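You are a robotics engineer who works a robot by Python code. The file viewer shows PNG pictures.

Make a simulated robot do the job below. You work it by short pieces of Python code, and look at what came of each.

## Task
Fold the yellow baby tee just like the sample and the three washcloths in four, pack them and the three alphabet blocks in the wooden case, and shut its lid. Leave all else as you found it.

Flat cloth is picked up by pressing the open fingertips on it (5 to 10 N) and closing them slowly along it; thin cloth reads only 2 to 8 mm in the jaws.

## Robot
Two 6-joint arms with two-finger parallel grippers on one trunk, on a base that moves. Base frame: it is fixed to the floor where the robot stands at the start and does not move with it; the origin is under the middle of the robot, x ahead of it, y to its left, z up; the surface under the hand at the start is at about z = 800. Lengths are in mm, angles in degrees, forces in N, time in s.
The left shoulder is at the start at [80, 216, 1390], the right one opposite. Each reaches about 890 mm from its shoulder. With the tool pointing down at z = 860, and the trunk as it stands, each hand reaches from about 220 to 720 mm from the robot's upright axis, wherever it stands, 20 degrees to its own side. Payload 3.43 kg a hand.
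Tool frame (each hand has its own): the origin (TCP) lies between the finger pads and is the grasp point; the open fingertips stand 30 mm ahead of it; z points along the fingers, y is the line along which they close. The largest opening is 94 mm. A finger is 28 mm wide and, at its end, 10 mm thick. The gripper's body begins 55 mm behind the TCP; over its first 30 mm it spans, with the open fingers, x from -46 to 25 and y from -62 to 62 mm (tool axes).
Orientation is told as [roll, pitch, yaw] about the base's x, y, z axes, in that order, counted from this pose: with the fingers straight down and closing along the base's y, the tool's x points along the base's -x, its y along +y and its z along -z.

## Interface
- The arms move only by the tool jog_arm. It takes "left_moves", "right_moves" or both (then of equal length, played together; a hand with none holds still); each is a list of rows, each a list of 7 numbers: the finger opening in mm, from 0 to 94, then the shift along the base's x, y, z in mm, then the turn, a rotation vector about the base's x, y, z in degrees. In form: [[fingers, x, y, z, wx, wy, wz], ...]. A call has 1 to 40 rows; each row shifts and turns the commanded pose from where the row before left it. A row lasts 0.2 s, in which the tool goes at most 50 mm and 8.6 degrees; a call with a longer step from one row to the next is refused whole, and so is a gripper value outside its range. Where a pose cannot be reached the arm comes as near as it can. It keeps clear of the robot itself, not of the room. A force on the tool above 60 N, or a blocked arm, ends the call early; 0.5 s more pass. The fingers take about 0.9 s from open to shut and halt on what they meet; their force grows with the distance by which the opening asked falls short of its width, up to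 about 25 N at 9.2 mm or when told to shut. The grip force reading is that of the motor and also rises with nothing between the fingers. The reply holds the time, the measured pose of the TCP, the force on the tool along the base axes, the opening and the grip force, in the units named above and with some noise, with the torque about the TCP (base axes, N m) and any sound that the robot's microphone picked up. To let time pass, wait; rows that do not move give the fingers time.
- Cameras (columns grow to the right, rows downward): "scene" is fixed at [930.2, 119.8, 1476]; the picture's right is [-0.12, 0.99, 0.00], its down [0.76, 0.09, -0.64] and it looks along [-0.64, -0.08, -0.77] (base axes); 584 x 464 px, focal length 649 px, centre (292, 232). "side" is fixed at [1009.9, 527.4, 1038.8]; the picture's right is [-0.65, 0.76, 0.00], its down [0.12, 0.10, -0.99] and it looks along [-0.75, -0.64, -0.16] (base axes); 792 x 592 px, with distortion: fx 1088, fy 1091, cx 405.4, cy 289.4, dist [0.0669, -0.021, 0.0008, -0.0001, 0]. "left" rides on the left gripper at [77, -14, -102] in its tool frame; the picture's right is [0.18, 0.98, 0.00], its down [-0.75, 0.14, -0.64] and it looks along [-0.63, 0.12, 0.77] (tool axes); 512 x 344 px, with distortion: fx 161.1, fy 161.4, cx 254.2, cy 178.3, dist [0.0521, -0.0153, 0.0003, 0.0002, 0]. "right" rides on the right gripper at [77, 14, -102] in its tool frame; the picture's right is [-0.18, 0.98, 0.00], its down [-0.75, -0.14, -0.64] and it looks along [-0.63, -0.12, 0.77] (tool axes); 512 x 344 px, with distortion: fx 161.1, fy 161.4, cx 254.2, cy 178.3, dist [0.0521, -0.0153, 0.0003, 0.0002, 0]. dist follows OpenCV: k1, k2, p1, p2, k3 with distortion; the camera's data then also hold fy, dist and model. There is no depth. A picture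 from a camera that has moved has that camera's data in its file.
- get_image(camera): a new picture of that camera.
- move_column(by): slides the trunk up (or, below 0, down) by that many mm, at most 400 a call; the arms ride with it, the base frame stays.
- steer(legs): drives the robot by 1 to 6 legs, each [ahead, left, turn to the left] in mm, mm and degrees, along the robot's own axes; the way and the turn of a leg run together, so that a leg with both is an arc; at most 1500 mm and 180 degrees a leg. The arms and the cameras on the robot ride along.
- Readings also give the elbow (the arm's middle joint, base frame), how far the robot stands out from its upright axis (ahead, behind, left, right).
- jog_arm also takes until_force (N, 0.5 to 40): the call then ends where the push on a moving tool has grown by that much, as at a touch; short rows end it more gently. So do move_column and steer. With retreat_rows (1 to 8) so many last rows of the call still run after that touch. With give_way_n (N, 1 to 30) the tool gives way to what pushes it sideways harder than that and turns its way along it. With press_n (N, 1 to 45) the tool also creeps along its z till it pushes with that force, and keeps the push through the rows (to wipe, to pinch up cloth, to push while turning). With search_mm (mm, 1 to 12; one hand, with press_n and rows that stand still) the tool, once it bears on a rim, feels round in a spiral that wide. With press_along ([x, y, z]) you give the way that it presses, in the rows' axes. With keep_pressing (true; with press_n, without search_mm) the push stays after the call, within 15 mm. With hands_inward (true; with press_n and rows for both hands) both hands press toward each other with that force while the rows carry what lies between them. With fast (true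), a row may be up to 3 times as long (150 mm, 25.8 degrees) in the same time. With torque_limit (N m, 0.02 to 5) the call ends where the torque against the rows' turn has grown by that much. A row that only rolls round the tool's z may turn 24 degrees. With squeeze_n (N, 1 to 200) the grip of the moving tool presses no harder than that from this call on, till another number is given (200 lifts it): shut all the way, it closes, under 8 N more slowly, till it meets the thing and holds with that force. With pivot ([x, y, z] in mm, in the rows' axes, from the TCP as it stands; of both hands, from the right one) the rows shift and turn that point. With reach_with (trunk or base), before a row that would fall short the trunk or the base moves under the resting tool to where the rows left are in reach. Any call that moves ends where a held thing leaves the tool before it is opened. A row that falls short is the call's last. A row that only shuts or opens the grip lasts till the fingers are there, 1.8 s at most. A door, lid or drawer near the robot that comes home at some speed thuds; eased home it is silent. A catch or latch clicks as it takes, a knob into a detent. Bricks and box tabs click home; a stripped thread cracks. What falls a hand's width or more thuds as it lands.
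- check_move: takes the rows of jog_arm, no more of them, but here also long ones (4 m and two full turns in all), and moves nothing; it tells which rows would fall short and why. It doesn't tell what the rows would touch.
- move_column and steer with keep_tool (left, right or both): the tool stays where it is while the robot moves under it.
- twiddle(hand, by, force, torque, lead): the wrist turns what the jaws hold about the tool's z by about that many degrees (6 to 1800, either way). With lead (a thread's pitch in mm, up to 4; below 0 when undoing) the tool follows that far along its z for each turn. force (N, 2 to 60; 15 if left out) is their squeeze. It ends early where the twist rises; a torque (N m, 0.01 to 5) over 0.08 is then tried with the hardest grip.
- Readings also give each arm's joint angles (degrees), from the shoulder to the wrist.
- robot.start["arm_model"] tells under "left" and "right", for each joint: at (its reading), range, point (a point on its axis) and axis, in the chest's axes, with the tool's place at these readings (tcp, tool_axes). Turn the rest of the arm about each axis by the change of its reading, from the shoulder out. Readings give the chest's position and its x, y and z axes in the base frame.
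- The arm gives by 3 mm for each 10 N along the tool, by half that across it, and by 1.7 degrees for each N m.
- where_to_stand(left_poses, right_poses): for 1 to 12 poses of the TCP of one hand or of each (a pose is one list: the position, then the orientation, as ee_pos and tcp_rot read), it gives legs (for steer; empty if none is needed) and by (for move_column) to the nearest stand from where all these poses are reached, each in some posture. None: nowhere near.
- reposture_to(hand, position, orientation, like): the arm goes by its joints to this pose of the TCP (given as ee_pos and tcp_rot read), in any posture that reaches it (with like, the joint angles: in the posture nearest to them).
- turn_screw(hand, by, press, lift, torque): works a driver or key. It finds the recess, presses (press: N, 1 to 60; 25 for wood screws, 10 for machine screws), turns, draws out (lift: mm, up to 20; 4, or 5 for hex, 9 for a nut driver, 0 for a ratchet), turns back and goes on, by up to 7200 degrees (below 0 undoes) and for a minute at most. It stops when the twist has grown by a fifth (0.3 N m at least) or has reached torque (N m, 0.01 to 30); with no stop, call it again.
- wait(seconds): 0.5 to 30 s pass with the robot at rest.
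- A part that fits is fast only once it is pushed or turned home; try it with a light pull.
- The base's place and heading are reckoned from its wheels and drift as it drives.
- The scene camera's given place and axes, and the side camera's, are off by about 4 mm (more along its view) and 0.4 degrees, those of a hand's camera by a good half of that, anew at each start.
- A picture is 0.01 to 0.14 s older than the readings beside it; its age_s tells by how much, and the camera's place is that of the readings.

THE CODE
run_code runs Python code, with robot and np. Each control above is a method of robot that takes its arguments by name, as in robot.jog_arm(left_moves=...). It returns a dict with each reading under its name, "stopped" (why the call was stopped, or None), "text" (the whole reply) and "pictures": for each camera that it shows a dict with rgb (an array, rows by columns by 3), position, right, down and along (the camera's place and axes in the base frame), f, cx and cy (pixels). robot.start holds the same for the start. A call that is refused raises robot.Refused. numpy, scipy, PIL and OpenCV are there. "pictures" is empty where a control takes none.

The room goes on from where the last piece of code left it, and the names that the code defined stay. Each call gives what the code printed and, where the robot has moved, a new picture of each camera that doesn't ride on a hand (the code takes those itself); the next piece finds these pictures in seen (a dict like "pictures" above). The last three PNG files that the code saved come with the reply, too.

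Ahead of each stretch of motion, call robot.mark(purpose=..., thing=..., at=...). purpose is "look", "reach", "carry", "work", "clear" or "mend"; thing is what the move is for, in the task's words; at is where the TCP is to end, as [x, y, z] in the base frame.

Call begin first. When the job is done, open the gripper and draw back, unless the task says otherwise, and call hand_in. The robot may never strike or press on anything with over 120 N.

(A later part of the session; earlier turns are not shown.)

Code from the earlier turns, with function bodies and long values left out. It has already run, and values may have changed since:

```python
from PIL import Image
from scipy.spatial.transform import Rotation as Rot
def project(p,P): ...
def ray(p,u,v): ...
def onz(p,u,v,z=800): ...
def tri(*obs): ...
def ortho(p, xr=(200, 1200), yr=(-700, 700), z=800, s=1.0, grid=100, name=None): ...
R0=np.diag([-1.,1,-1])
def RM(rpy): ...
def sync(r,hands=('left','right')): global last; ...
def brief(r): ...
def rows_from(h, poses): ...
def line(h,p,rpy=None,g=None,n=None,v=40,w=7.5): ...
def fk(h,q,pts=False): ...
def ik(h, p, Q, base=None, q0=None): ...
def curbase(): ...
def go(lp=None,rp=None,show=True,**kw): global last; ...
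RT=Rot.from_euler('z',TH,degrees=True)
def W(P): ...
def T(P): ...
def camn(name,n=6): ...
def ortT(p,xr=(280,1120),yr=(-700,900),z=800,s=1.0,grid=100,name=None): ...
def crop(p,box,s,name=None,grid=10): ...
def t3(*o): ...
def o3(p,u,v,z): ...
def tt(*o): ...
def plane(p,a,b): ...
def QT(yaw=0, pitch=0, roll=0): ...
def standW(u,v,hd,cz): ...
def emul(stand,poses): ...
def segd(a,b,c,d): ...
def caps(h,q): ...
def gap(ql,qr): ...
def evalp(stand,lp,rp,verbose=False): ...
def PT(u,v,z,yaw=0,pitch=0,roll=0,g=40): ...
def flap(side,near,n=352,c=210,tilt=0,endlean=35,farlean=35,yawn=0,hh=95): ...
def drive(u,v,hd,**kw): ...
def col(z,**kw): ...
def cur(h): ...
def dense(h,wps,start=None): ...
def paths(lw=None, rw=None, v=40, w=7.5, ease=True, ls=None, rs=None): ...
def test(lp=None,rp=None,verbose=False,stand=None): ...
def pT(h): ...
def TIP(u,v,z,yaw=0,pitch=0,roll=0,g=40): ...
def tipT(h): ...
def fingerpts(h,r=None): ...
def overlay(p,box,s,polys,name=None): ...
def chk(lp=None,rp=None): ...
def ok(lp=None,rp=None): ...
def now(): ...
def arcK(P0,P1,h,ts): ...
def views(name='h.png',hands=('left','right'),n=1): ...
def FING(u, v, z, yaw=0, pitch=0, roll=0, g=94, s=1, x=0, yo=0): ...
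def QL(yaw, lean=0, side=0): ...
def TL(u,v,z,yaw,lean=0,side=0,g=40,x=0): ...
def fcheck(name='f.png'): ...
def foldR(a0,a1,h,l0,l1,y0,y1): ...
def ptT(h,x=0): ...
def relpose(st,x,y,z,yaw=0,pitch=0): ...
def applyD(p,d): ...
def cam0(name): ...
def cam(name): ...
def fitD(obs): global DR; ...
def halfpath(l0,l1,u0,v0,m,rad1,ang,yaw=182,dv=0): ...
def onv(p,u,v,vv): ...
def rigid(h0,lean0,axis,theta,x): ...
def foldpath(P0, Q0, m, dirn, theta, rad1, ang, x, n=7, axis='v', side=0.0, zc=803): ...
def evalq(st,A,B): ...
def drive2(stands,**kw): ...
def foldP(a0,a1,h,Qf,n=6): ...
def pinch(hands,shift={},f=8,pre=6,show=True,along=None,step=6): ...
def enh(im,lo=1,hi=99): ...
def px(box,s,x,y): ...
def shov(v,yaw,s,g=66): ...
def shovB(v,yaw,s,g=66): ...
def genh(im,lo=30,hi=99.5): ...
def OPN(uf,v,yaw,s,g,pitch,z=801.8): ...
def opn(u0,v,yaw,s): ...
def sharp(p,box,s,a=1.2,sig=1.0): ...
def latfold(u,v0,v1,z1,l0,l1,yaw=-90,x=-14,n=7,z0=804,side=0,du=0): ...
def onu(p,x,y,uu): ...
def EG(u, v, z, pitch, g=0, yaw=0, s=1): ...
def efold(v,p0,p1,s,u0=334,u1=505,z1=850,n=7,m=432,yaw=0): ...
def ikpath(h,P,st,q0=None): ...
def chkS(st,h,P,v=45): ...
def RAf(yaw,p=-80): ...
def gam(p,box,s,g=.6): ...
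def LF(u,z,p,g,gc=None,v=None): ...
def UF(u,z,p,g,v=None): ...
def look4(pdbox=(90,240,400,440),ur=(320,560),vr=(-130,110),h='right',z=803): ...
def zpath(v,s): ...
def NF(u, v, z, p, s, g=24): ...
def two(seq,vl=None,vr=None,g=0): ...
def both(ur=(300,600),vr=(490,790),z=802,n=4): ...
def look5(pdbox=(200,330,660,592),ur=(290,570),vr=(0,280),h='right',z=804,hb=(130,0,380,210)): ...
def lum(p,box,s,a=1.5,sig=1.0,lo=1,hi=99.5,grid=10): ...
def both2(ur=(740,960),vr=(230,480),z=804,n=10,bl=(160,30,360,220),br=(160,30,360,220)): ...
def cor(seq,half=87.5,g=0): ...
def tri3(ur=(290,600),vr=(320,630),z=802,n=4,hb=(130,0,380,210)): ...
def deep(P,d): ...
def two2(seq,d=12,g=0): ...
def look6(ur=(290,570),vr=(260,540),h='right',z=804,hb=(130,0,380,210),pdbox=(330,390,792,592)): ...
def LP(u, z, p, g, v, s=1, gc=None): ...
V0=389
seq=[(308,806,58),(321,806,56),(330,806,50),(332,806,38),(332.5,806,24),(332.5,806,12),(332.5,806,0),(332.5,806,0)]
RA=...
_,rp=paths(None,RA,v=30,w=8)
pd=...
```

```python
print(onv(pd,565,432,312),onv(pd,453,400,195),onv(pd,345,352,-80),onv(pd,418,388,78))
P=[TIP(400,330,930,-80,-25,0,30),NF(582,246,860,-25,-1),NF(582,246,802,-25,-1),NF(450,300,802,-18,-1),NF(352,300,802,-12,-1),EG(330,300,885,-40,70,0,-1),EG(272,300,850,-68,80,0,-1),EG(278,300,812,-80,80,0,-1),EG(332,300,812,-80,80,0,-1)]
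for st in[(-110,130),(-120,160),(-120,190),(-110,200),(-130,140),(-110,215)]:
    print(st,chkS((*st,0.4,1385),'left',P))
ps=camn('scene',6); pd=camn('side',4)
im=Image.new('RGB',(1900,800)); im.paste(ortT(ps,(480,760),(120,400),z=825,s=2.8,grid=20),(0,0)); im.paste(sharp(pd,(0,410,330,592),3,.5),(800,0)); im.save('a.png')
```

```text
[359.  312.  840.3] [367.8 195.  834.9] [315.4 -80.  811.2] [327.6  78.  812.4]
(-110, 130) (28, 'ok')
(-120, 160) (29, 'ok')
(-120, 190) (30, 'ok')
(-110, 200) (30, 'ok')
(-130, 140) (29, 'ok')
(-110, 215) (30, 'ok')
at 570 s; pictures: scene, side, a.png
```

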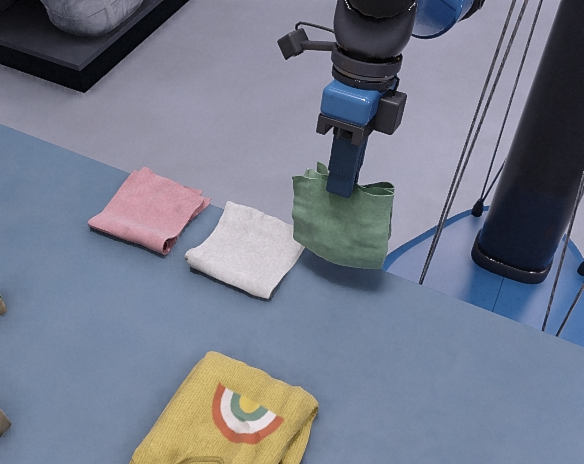

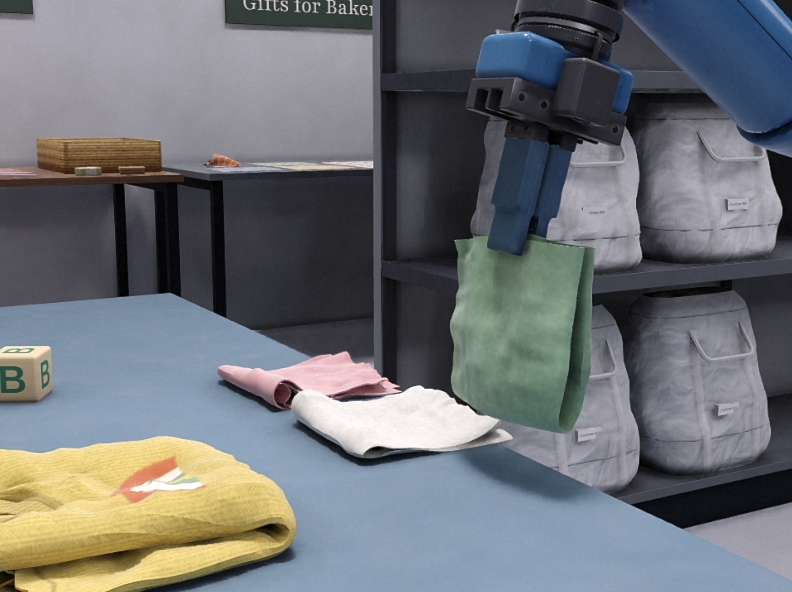

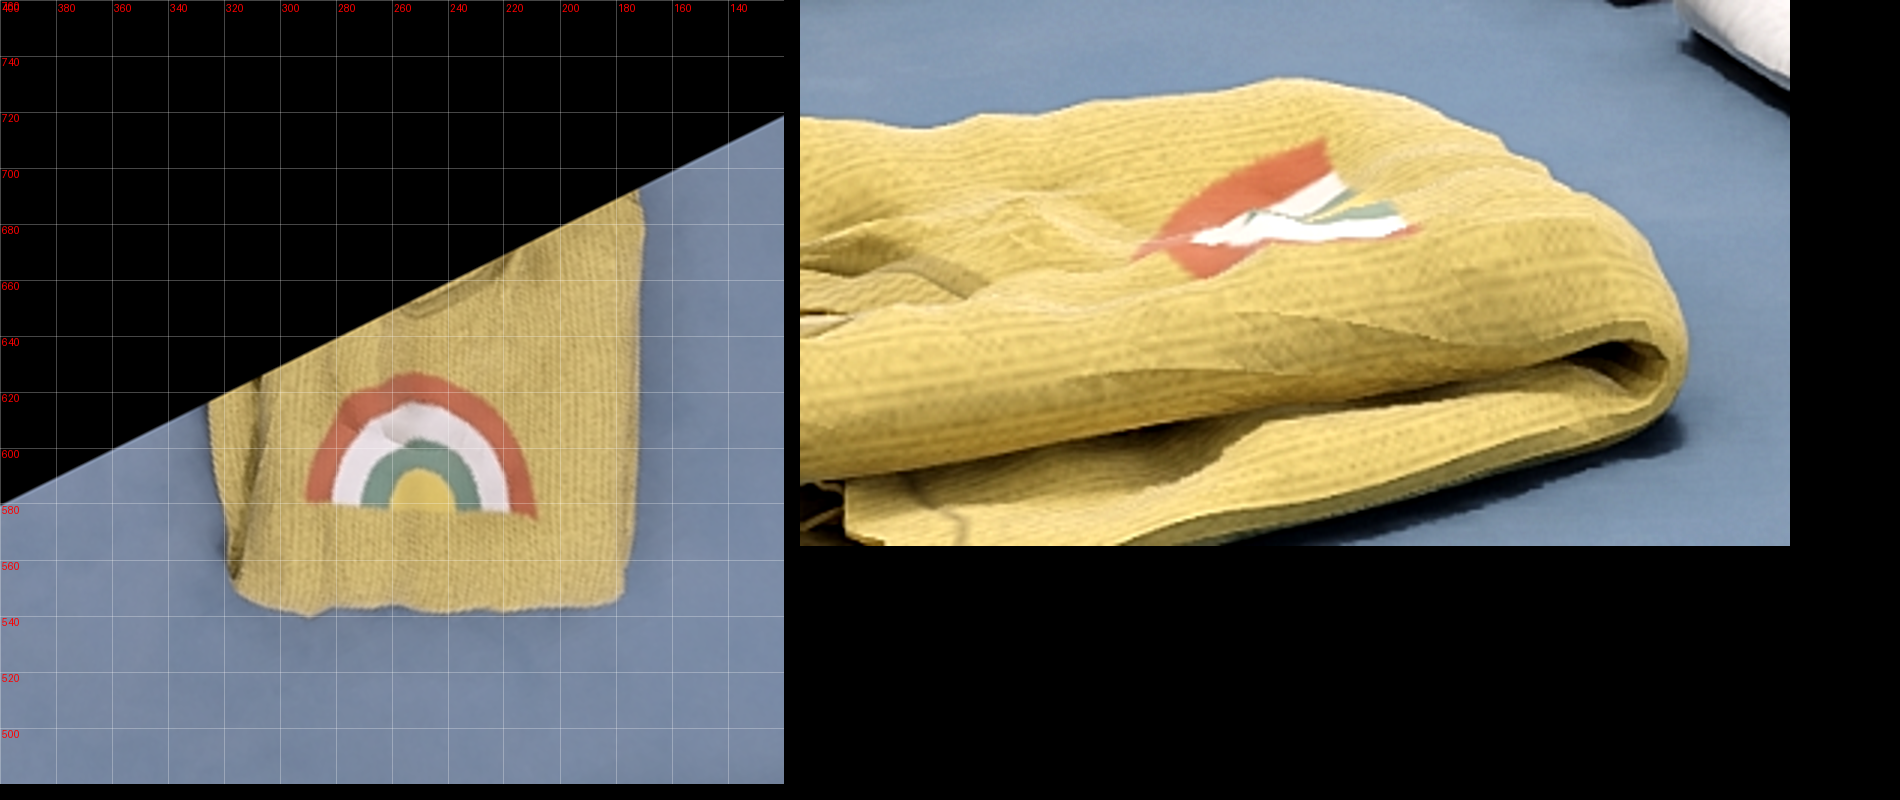

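```python
drive(-115,160,0.4); print(tipT('left'),tipT('right'))
LA=[TIP(470,310,915,-84,-25,0,34),NF(583,248,862,-25,-1),NF(585,247,812,-25,-1)]
lp,_=paths(LA,None,v=38)
LB=[NF(560,266,812,-24,-1),NF(520,288,812,-22,-1)]
l2,_=paths(LB,None,v=22,ls=LA[-1]); l2=[LA[-1]]*4+l2
if ok(lp+l2,None):
    robot.mark(purpose='reach',thing='yellow baby tee',at=LA[-1][0].tolist())
    go(lp,None,show=False)
    robot.mark(purpose='carry',thing='yellow baby tee',at=NF(348,300,804,-12,-1)[0].tolist())
    go(l2,None,press_n=8,press_along=[0,0,-1]); print(tipT('left'))
    pd,ps,pl=look5((0,330,460,592),(400,720),(140,460),h='left',z=820)
```

```text
t 572.7 stopped None base [-54.5, 190.9, -19.4] chest [-54.9, 189.3, 1385.1]
  left [448.0, 261.7, 970.4] [23.5, -8.2, -91.5] F [3.0, 0.3, 0.3] w 47.1 gf 0.1 q [3.8, -6.5, 0.0, 128.2, 1.8, -96.9, -73.7]
  right [303.2, -175.8, 974.6] [-14.9, 0.2, 70.5] F [-1.4, 1.0, -1.1] w 5.1 gf 5.2 q [1.8, 1.0, 0.0, 123.6, 0.2, -109.6, -91.5]
stand [-115.  162.] 0.1
[347.5 396.2 943.2] [352.2 -64.6 945.6]
rows 20 ik err 0.0 gap 240 []
t 578.3 stopped None base [-54.4, 191.1, -19.4] chest [-55.5, 189.9, 1385.2]
  left [595.8, 93.9, 844.7] [22.7, 0.1, -109.7] F [1.6, -2.0, 9.4] w 24.0 gf 0.0 q [-10.6, 23.4, 0.0, 67.2, -4.2, -68.3, -79.1]
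  right [302.8, -175.2, 974.8] [-15.0, 0.2, 70.5] F [0.4, 0.5, 2.2] w 5.1 gf 6.0 q [1.8, 0.9, 0.0, 123.5, 0.1, -109.5, -91.5]
[541.9 287.4 817. ]
at 578 s; pictures: scene, side, a.png
```

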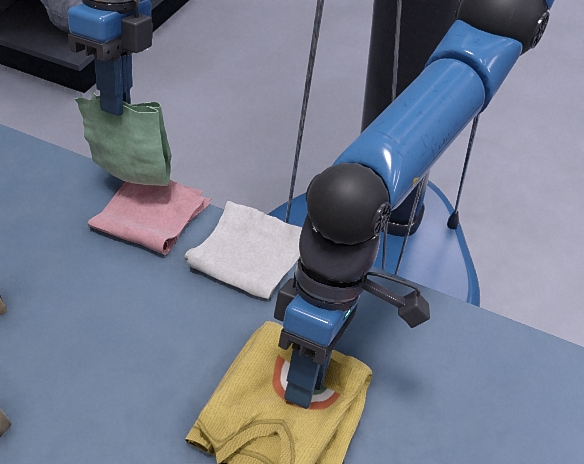

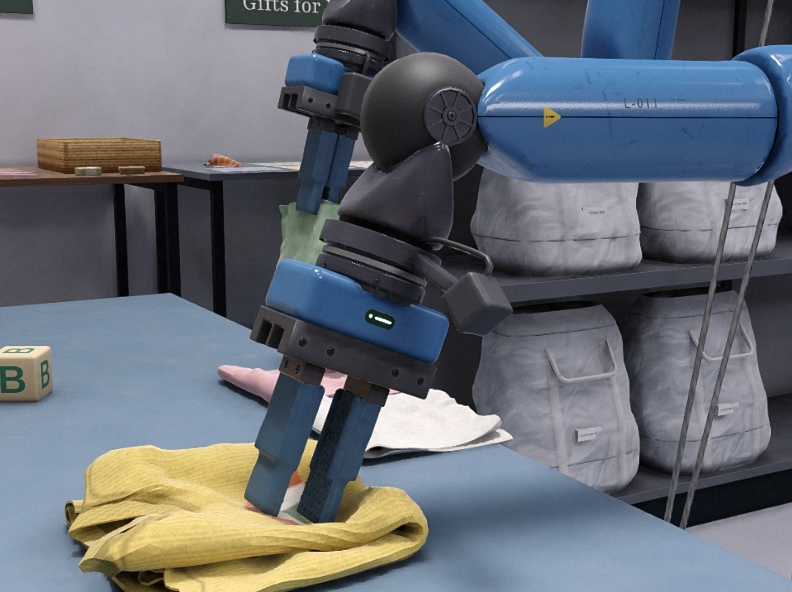

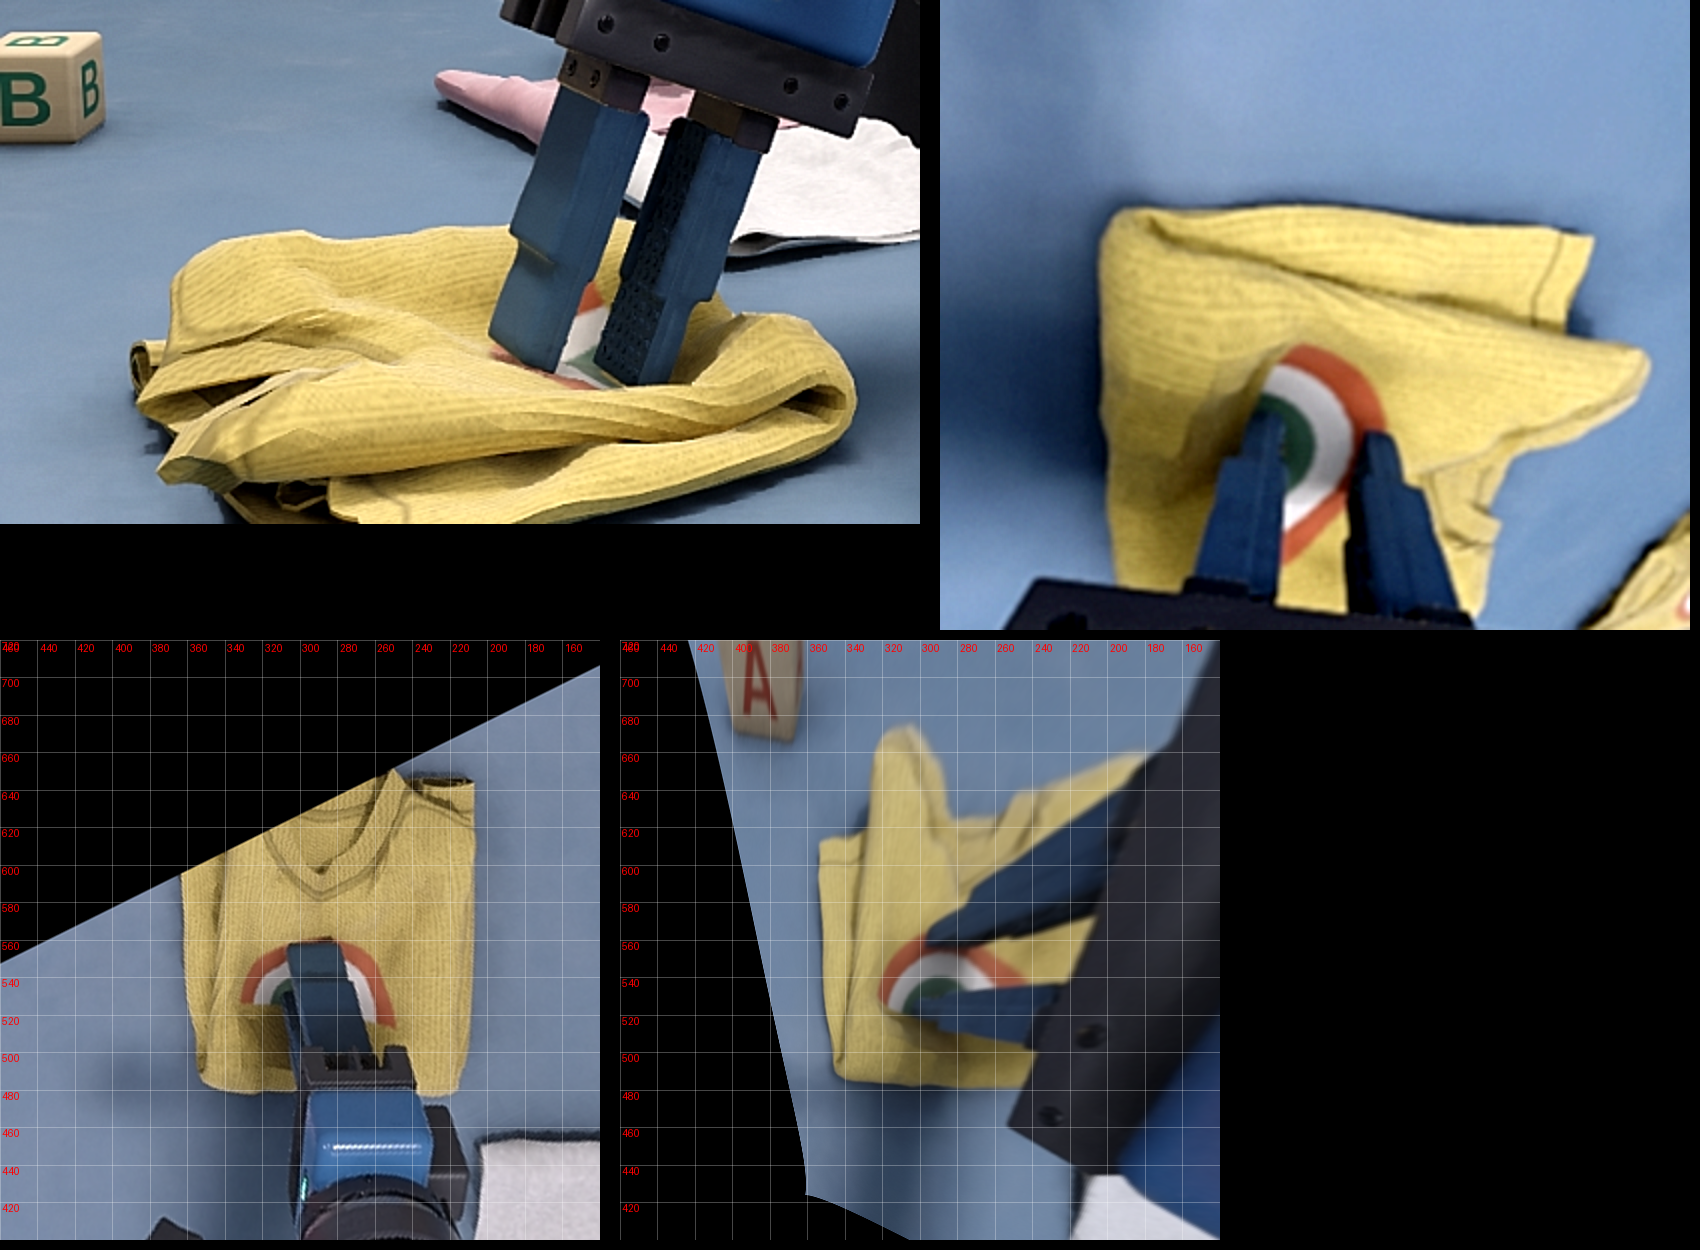

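```python
z=tipT('left')[2]-8
LB=[NF(480,299,z,-22,-1),NF(430,303,z,-22,-1),NF(344,303,z,-22,-1)]
l2,_=paths(LB,None,v=26)
LC=[NF(344,303,846,-24,-1,34),EG(318,303,880,-46,66,0,-1),EG(272,303,858,-70,80,0,-1),EG(268,303,824,-79,80,0,-1),EG(278,303,814,-82,80,0,-1)]
l3,_=paths(LC,None,v=36,w=8.2,ls=LB[-1])
if ok(l2+l3,None):
    go(l2,None,press_n=8,press_along=[0,0,-1],show=False)
    robot.mark(purpose='reach',thing='yellow baby tee',at=EG(332,303,808,-82,0,0,-1)[0].tolist())
    l3,_=paths(LC,None,v=36,w=8.2); go(l3,None)
    pd,ps,pl=look5((230,370,690,592),(270,550),(160,440),h='left',z=820)
```

```text
rows 18 ik err 0.0 gap 265 []
t 583.8 stopped None base [-54.4, 191.1, -19.4] chest [-54.7, 190.2, 1385.1]
  left [333.7, 203.4, 814.0] [81.3, 0.2, -109.7] F [1.4, 0.7, -0.6] w 79.8 gf 0.0 q [-42.7, -28.1, 0.0, 85.3, -112.0, -45.9, 37.8]
  right [303.4, -175.1, 974.8] [-14.9, 0.3, 70.5] F [1.1, -0.2, 0.8] w 5.1 gf 6.1 q [1.8, 1.0, 0.0, 123.6, 0.1, -109.6, -91.5]
at 584 s; pictures: scene, side, a.png
```

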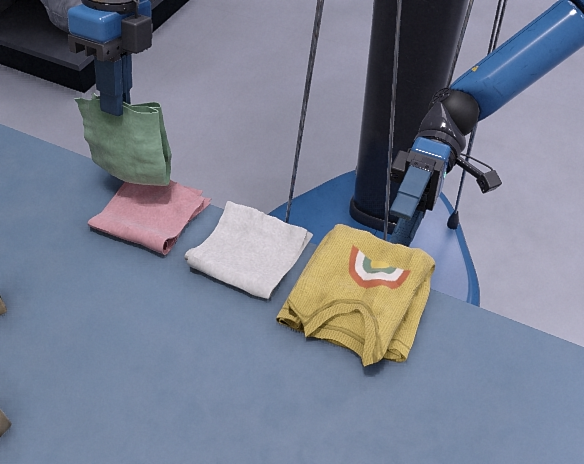

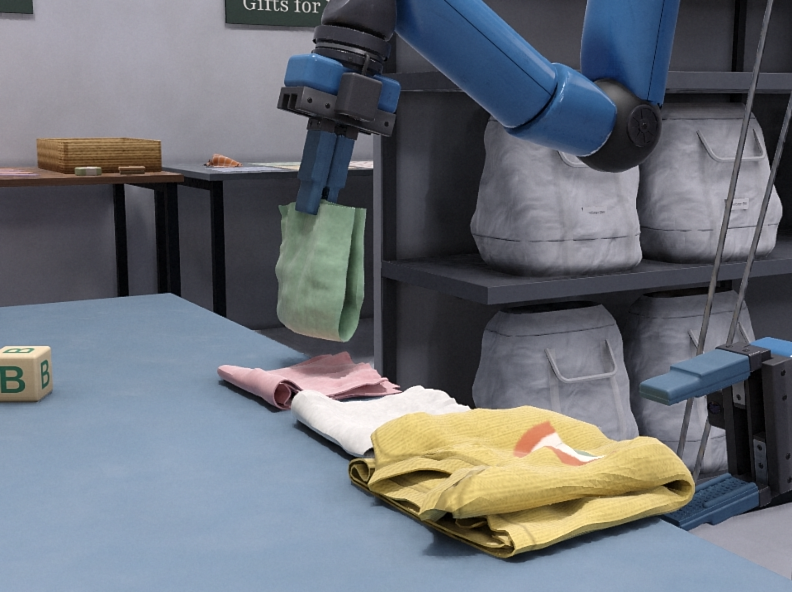

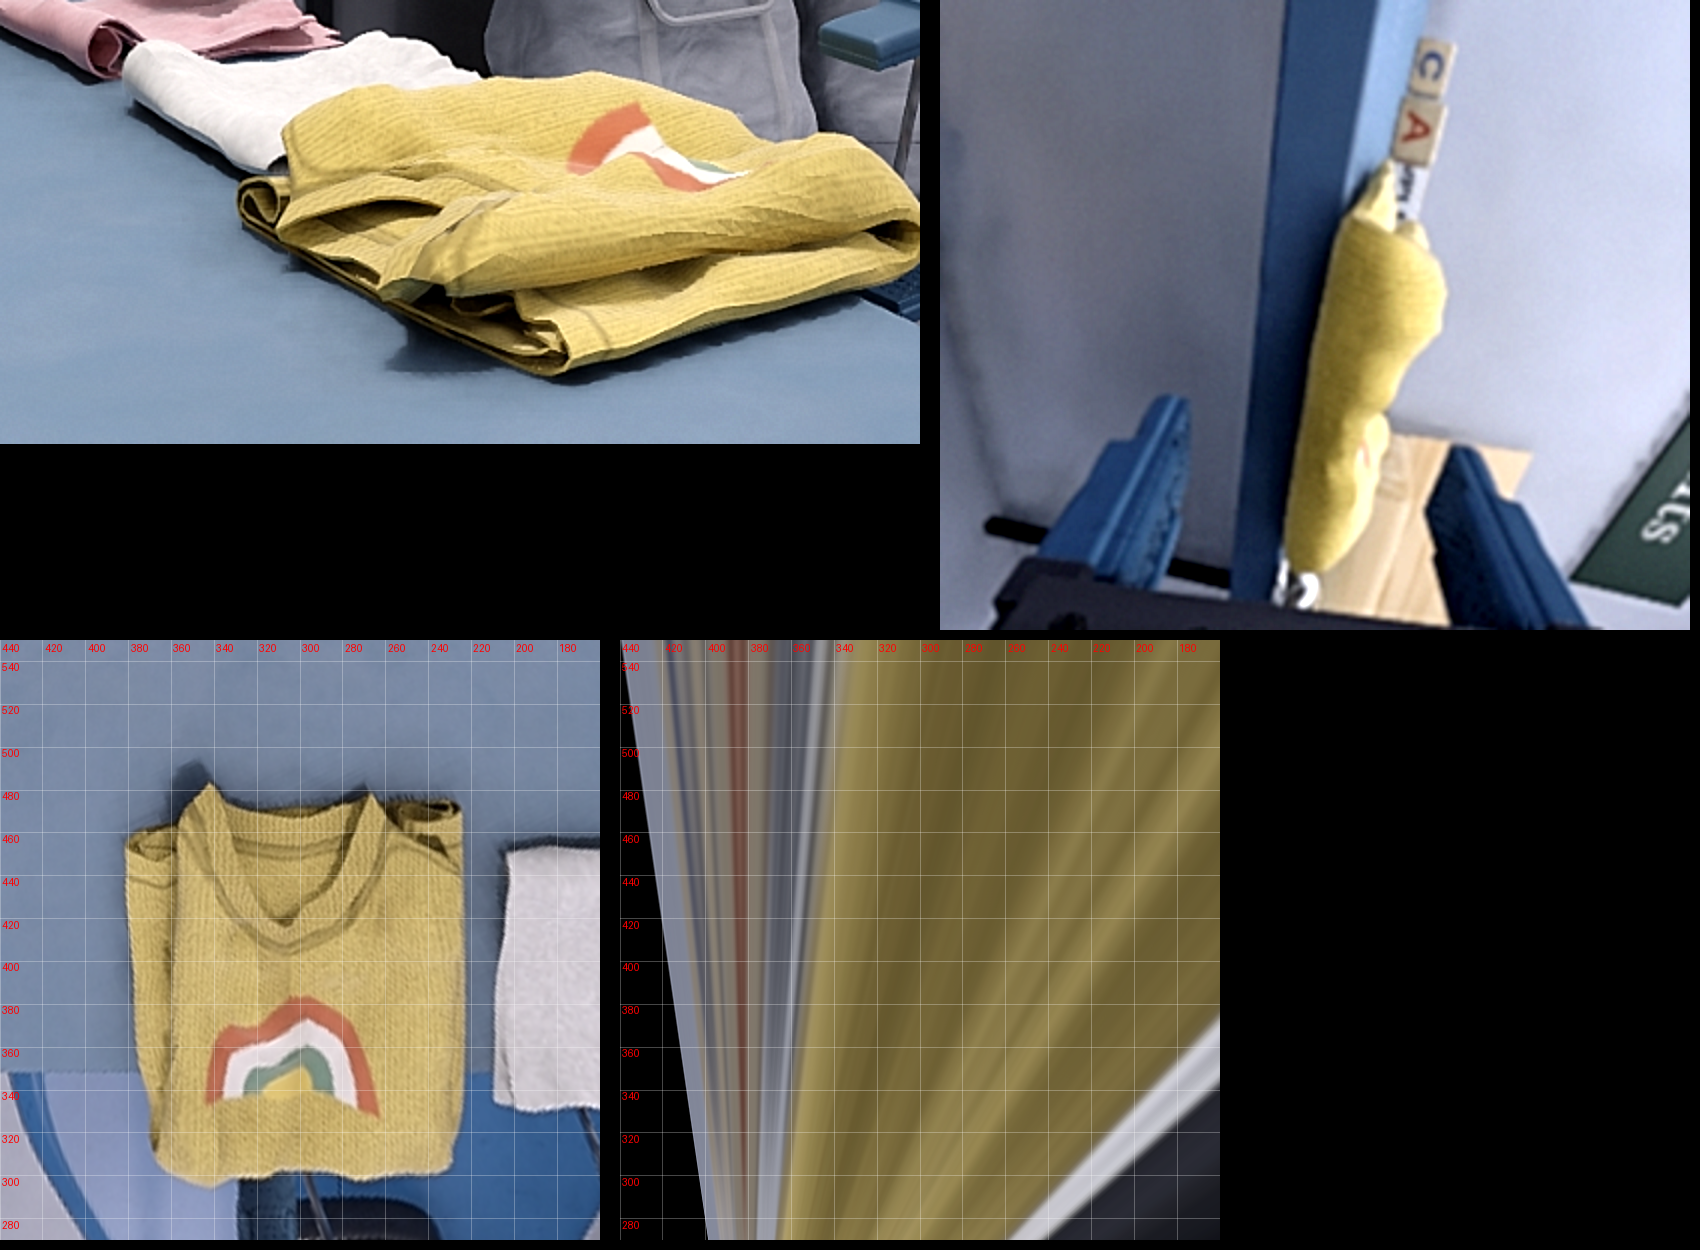

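```python
CC=np.array([815.,-226]); CY=-6.5
def cuv(a,b):
    c,s=np.cos(np.radians(CY)),np.sin(np.radians(CY)); return CC+np.array([c*a-s*b,s*a+c*b])
def CF(a,b,z,dirn,lean,s,g=0,tilt=0):
    # fingers lean toward dirn (case axes: 0 away, +90 left); tilt>0 leans the wrist toward the robot as well
    u,v=cuv(a,b); Q=RT*Rot.from_euler('z',CY,degrees=True)*Rot.from_euler('y',-tilt,degrees=True)*Rot.from_euler('z',dirn,degrees=True)*Rot.from_euler('y',-lean,degrees=True)*Rot.from_euler('z',90*s,degrees=True)
    return (W([u,v,z])-30*(Q.as_matrix()@R0)[:,2],Q,g)
def teeA(a=-35,sg=-1):
    return [CF(a,sg*b,z,sg*90,l,-1) for b,z,l in[(175,1090,35),(175,1020,35),(165,965,38),(120,915,42),(80,872,48),(48,832,55)]]
for nm,sg in(('A',-1),('B',1)):
  for st in[(120,-150,-6),(130,-230,-6),(115,-300,-6),(130,-60,-6),(130,-150,-15),(115,-380,0)]:
    for cz in(1230,1300):
        P=teeA(-35,sg); q0=[0,30,0,80,0,-100,-160 if sg<0 else 10]
        E,Q=ikpath('left',P,standW(*st,cz),q0); print(nm,st,cz,E,Q[0],Q[-1])
```

```text
A (120, -150, -6) 1230 [0, 0, 0, 0, 0, 5] [-24, 70, 54, 33, -105, -143] [-7, 41, 53, 54, -87, -172]
A (120, -150, -6) 1300 [0, 0, 0, 0, 2, 36] [-24, 63, 54, 32, -100, -146] [-8, 37, 51, 52, -80, -172]
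A (130, -230, -6) 1230 [5, 0, 0, 0, 0, 8] [-18, 62, 71, 38, -115, -141] [0, 36, 63, 55, -95, -172]
A (130, -230, -6) 1300 [0, 0, 0, 0, 3, 41] [-18, 55, 72, 36, -111, -145] [-1, 32, 61, 52, -89, -172]
A (115, -300, -6) 1230 [28, 3, 0, 0, 0, 27] [-11, 60, 71, 41, -115, -146] [7, 36, 64, 55, -101, -172]
A (115, -300, -6) 1300 [3, 0, 0, 0, 22, 60] [-11, 53, 75, 39, -115, -149] [6, 32, 63, 52, -95, -172]
A (130, -60, -6) 1230 [0, 0, 0, 0, 0, 1] [-31, 84, 22, 30, -87, -146] [-16, 47, 42, 54, -77, -172]
A (130, -60, -6) 1300 [0, 1, 2, 4, 3, 31] [-31, 77, 25, 30, -83, -148] [-17, 43, 41, 52, -71, -172]
A (130, -150, -15) 1230 [0, 0, 0, 0, 0, 0] [-15, 62, 71, 35, -113, -136] [3, 33, 68, 55, -91, -168]
A (130, -150, -15) 1300 [0, 0, 0, 0, 0, 20] [-15, 55, 72, 33, -108, -140] [2, 31, 61, 53, -85, -172]
A (115, -380, 0) 1230 [41, 17, 0, 0, 17, 52] [-10, 62, 67, 43, -115, -152] [7, 39, 63, 54, -105, -172]
A (115, -380, 0) 1300 [17, 0, 0, 10, 47, 84] [-10, 54, 71, 41, -115, -155] [6, 35, 61, 51, -99, -172]
B (120, -150, -6) 1230 [58, 51, 28, 0, 6, 42] [-17, 88, 14, -36, -115, 6] [-32, 63, 12, -46, -101, 31]
B (120, -150, -6) 1300 [51, 24, 0, 0, 26, 65] [-17, 66, 44, -40, -115, 0] [-32, 58, 12, -45, -95, 35]
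B (130, -230, -6) 1230 [84, 60, 34, 12, 0, 1] [-10, 59, 68, -48, -115, -19] [-27, 62, 12, -48, -101, 29]
B (130, -230, -6) 1300 [60, 30, 0, 0, 0, 25] [-10, 52, 72, -45, -115, -16] [-27, 56, 12, -48, -95, 32]
B (115, -300, -6) 1230 [65, 40, 14, 0, 0, 0] [-3, 59, 71, -46, -115, -26] [-20, 48, 39, -53, -105, 14]
B (115, -300, -6) 1300 [40, 10, 0, 0, 0, 10] [-3, 51, 74, -43, -115, -22] [-20, 56, 12, -50, -91, 29]
B (130, -60, -6) 1230 [30, 31, 20, 7, 43, 82] [-25, 93, 2, -33, -111, 17] [-38, 65, 12, -43, -102, 34]
B (130, -60, -6) 1300 [31, 14, 0, 21, 61, 103] [-24, 77, 24, -35, -115, 13] [-38, 60, 12, -42, -96, 38]
B (130, -150, -15) 1230 [110, 85, 58, 34, 6, 9] [-8, 56, 72, -51, -115, -16] [-24, 62, 12, -46, -105, 32]
B (130, -150, -15) 1300 [85, 54, 25, 0, 0, 33] [-8, 49, 74, -47, -115, -11] [-24, 57, 12, -45, -98, 36]
B (115, -380, 0) 1230 [36, 12, 0, 0, 0, 0] [-2, 62, 67, -42, -115, -29] [-19, 46, 44, -54, -100, 8]
B (115, -380, 0) 1300 [12, 0, 0, 0, 0, 5] [-2, 54, 72, -40, -115, -26] [-19, 55, 12, -53, -87, 25]
at 584 s; pictures: none, as the robot has not moved
```

```python
def qpath(a,b0,dirn,s,fl=48):
    d=np.array([np.cos(np.radians(dirn)),np.sin(np.radians(dirn))])
    return [CF(a-d[0]*t,b0-d[1]*t,z,dirn,l,s) for t,z,l in[(25,1050,25),(20,935,25),(45,895,30),(85,860,40),(108,832,fl)]]
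for st in[(130,-150,-10),(130,-120,-8),(130,-190,-8),(135,-150,-4)]:
  for cz in(1230,):
    S_=standW(*st,cz)
    print(st,cz,'tee',ikpath('left',teeA(-35,-1),S_,[0,30,0,80,0,-100,-160])[0])
    for a,b0,dn in[(-60,218,90),(60,218,90),(-60,218,82),(60,218,82),(118,155,0),(118,30,0),(60,90,88)]:
        E,Q=ikpath('right',qpath(a,b0,dn,1,48 if dn else 25),S_,[0,30,0,80,0,-100,-160 if dn else -80]); print('   R',a,b0,dn,E,Q[1],Q[-1])
    for a,b0,dn in[(118,155,0),(118,30,0),(-60,218,90),(60,218,90)]:
        E,Q=ikpath('left',qpath(a,b0,dn,-1,48 if dn else 25),S_,[0,30,0,80,0,-100,10 if dn else -80]); print('   L',a,b0,dn,E,Q[1],Q[-1])
```

```text
(130, -150, -10) 1230 tee [0, 0, 0, 0, 0, 0]
   R -60 218 90 [0, 0, 0, 0, 0] [-33, 61, 47, 22, -95, -146] [-19, 41, 57, 46, -84, -163]
   R 60 218 90 [56, 62, 54, 45, 53] [-29, 77, 12, 23, -73, -157] [-18, 60, 24, 46, -70, -172]
   R -60 218 82 [0, 0, 0, 0, 0] [-34, 57, 54, 19, -95, -137] [-21, 33, 71, 43, -82, -153]
   R 60 218 82 [44, 50, 38, 20, 19] [-30, 77, 12, 21, -71, -149] [-18, 62, 18, 48, -65, -172]
   R 118 155 0 [33, 40, 16, 20, 2] [-35, 77, 12, -13, -64, -56] [-39, 73, 2, -17, -56, -47]
   R 118 30 0 [0, 0, 0, 0, 0] [-26, 69, 30, -9, -76, -68] [-29, 43, 63, -10, -84, -66]
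   R 60 90 88 [17, 22, 18, 24, 44] [-19, 77, 12, 24, -80, -164] [-7, 54, 36, 45, -82, -172]
   L 118 155 0 [0, 0, 0, 0, 0] [-2, 50, 69, -2, -94, -86] [-3, 29, 88, -3, -92, -85]
   L 118 30 0 [0, 0, 0, 0, 0] [-13, 55, 60, -7, -90, -75] [-16, 34, 80, -8, -90, -72]
   L -60 218 90 [116, 61, 37, 12, 0] [-8, 41, 79, -31, -115, -5] [-23, 45, 50, -46, -113, 15]
   L 60 218 90 [0, 0, 2, 29, 54] [-6, 66, 35, -26, -105, 4] [-19, 65, 13, -43, -92, 24]
(130, -120, -8) 1230 tee [0, 0, 0, 0, 0, 0]
   R -60 218 90 [0, 0, 0, 0, 0] [-29, 56, 57, 22, -100, -146] [-14, 38, 62, 47, -88, -164]
   R 60 218 90 [43, 48, 41, 35, 47] [-25, 77, 13, 23, -75, -159] [-13, 58, 27, 45, -74, -172]
   R -60 218 82 [0, 0, 0, 0, 0] [-30, 53, 63, 20, -100, -138] [-15, 31, 75, 44, -85, -154]
   R 60 218 82 [30, 36, 24, 9, 12] [-25, 77, 12, 21, -73, -151] [-13, 59, 23, 47, -69, -172]
   R 118 155 0 [16, 24, 0, 39, 20] [-31, 77, 12, -13, -66, -58] [-35, 73, 2, -16, -57, -50]
   R 118 30 0 [0, 0, 0, 0, 0] [-21, 63, 43, -8, -82, -71] [-24, 40, 69, -9, -86, -69]
   R 60 90 88 [7, 12, 10, 23, 45] [-15, 77, 12, 24, -82, -166] [-3, 52, 39, 45, -85, -172]
   L 118 155 0 [0, 0, 0, 0, 0] [-7, 53, 64, -3, -92, -83] [-8, 32, 84, -4, -91, -81]
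   L 118 30 0 [0, 0, 0, 0, 0] [-18, 59, 50, -8, -86, -72] [-21, 37, 74, -9, -88, -69]
   L -60 218 90 [93, 89, 72, 38, 8] [-13, 81, 2, -24, -100, 16] [-28, 68, 2, -41, -97, 34]
   L 60 218 90 [0, 3, 17, 46, 72] [-11, 77, 12, -24, -95, 11] [-23, 66, 12, -43, -91, 25]
(130, -190, -8) 1230 tee [0, 0, 0, 0, 0, 0]
   R -60 218 90 [0, 0, 0, 0, 0] [-35, 63, 42, 21, -91, -144] [-21, 41, 58, 45, -81, -161]
   R 60 218 90 [61, 67, 57, 45, 49] [-30, 77, 12, 22, -71, -154] [-19, 61, 21, 46, -67, -172]
   R -60 218 82 [0, 0, 0, 0, 0] [-35, 60, 49, 18, -92, -135] [-23, 34, 70, 41, -79, -150]
   R 60 218 82 [49, 56, 41, 21, 17] [-31, 77, 13, 20, -69, -146] [-19, 63, 14, 49, -61, -172]
   R 118 155 0 [41, 49, 26, 9, 6] [-36, 77, 12, -14, -64, -53] [-40, 69, 12, -17, -61, -46]
   R 118 30 0 [0, 0, 0, 0, 0] [-27, 71, 26, -11, -74, -64] [-31, 44, 61, -12, -83, -62]
   R 60 90 88 [16, 21, 16, 15, 33] [-21, 77, 12, 23, -79, -161] [-8, 54, 34, 46, -80, -172]
   L 118 155 0 [0, 0, 0, 0, 0] [0, 50, 69, -1, -94, -89] [0, 29, 88, -1, -92, -88]
   L 118 30 0 [0, 0, 0, 0, 0] [-12, 53, 63, -6, -91, -78] [-14, 32, 83, -6, -91, -76]
   L -60 218 90 [110, 55, 31, 7, 0] [-6, 41, 81, -31, -115, -9] [-22, 42, 56, -47, -112, 11]
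   L 60 218 90 [0, 0, 0, 23, 46] [-5, 66, 37, -26, -104, 0] [-18, 65, 12, -44, -90, 22]
(135, -150, -4) 1230 tee [0, 0, 0, 0, 0, 1]
   R -60 218 90 [0, 0, 0, 0, 0] [-28, 54, 61, 22, -101, -143] [-13, 35, 68, 46, -87, -160]
   R 60 218 90 [33, 38, 30, 22, 32] [-23, 77, 12, 23, -75, -157] [-11, 58, 28, 46, -74, -172]
   R -60 218 82 [0, 0, 0, 0, 0] [-29, 52, 66, 19, -100, -134] [-15, 28, 79, 43, -84, -150]
   R 60 218 82 [21, 27, 14, 1, 0] [-24, 77, 13, 21, -73, -148] [-11, 56, 27, 47, -70, -170]
   R 118 155 0 [9, 17, 5, 43, 25] [-29, 77, 12, -14, -67, -56] [-34, 73, 2, -18, -58, -46]
   R 118 30 0 [0, 0, 0, 0, 0] [-20, 59, 50, -9, -86, -69] [-23, 38, 73, -11, -88, -66]
   R 60 90 88 [0, 0, 0, 6, 28] [-13, 73, 22, 24, -87, -162] [0, 50, 42, 46, -86, -172]
   L 118 155 0 [0, 0, 0, 0, 0] [-8, 53, 62, -2, -91, -85] [-9, 32, 83, -3, -90, -84]
   L 118 30 0 [0, 0, 0, 0, 0] [-20, 59, 51, -7, -86, -74] [-22, 37, 74, -8, -88, -72]
   L -60 218 90 [95, 50, 26, 0, 0] [-14, 46, 72, -30, -115, -3] [-29, 51, 38, -45, -109, 19]
   L 60 218 90 [2, 4, 18, 45, 69] [-12, 77, 12, -25, -94, 9] [-25, 66, 12, -43, -90, 24]
at 584 s; pictures: none, as the robot has not moved
```

```python
VT=301
seq=[(292,815,74),(308,816,68),(322,816,64),(330,814,56),(332,811,42),(332.5,809,28),(332.5,808,14),(332.5,808,0),(332.5,808,0)]
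lp=[EG(u,VT,z,-82,g,0,-1) for u,z,g in seq]
if ok(lp,None):
    robot.mark(purpose='reach',thing='yellow baby tee',at=lp[-1][0].tolist())
    go(lp,None); pd,ps,pl=look5((290,340,750,592),(270,550),(160,440),h='left',z=820)
```

```text
rows 9 ik err 0.0 gap 298 []
t 586.0 stopped None base [-54.4, 191.1, -19.4] chest [-54.8, 190.1, 1385.1]
  left [385.2, 182.9, 809.0] [81.8, 0.2, -109.7] F [1.7, 1.1, 0.2] w 8.4 gf 24.6 q [-29.4, -21.4, 0.0, 80.2, -124.2, -35.5, 44.1]
  right [303.3, -175.1, 974.7] [-15.0, 0.3, 70.5] F [1.2, -0.2, 0.8] w 5.1 gf 4.8 q [1.8, 1.0, 0.0, 123.6, 0.1, -109.6, -91.5]
at 586 s; pictures: scene, side, a.png
```

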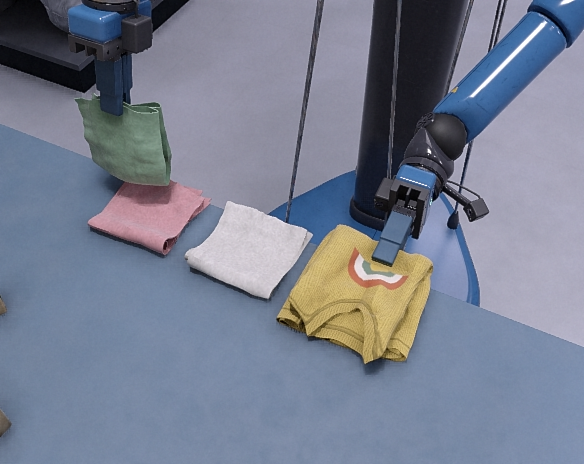

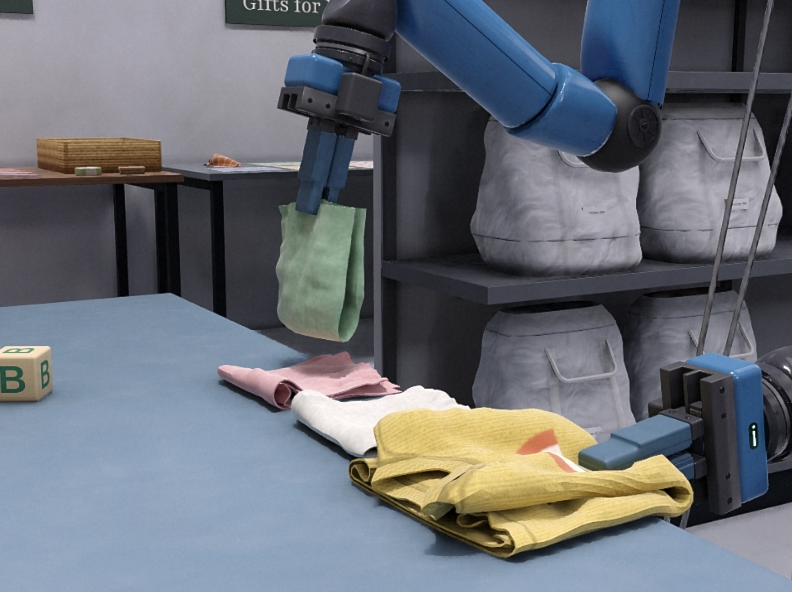

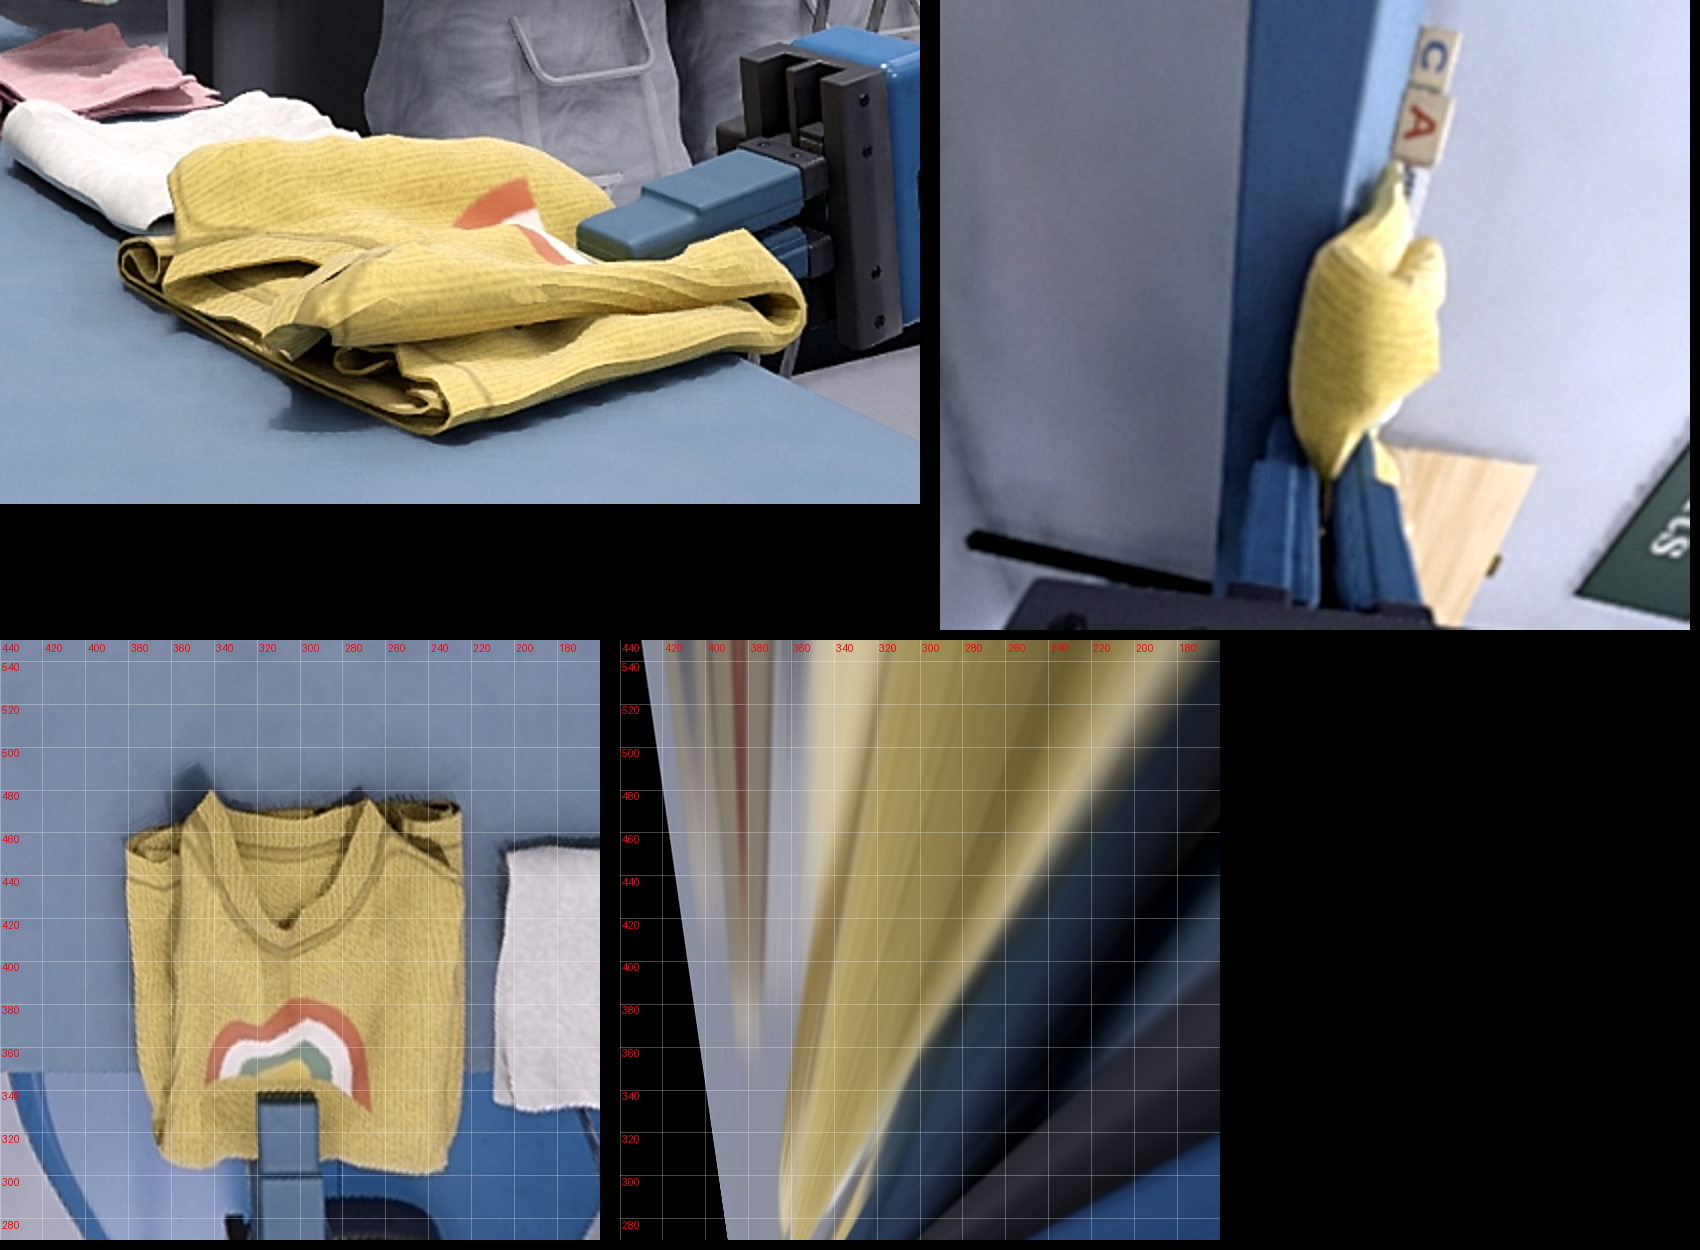

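```python
LA=[EG(u,v,z,p,0,0,-1) for u,v,z,p in[(342,VT,840,-68),(364,VT,900,-48),(392,VT,970,-37),(400,VT+10,1040,-37)]]
RA=[EG(u,v,z,p,0,0,1) for u,v,z,p in[(353,-68,962,-18),(354,-76,990,-24),(355,-86,1020,-30),(355,-95,1050,-35)]]
lp,rp=paths(LA,RA,v=30,w=8)
if ok(lp,rp):
    robot.mark(purpose='carry',thing='yellow baby tee',at=CF(-35,-48,832,-90,55,-1)[0].tolist())
    go(lp,rp); pd=camn('side',3); ps=camn('scene',3); pl=camn('left',4)
    im=Image.new('RGB',(2000,1000)); im.paste(sharp(pd,(440,30,740,380),2,.5),(0,0)); im.paste(sharp(ps,(290,90,480,330),4,.5),(600,0)); im.paste(gam(pl,(160,20,340,220),3,.9),(1380,0)); im.save('a.png')
```

```text
rows 11 ik err 0.0 gap 281 []
t 589.0 stopped None base [-54.4, 191.1, -19.4] chest [-54.3, 190.0, 1385.1]
  left [462.6, 166.2, 1059.8] [36.3, 0.1, -109.8] F [1.7, -0.5, -0.4] w 8.1 gf 24.1 q [-12.8, 2.5, 0.0, 132.9, -7.4, -99.7, -81.4]
  right [287.4, -201.6, 1075.1] [-34.7, 0.0, 70.6] F [-0.3, 1.6, 0.0] w 5.1 gf 5.0 q [9.2, -1.4, 0.0, 142.0, 5.3, -106.1, -96.0]
at 591 s; pictures: scene, side, a.png
```

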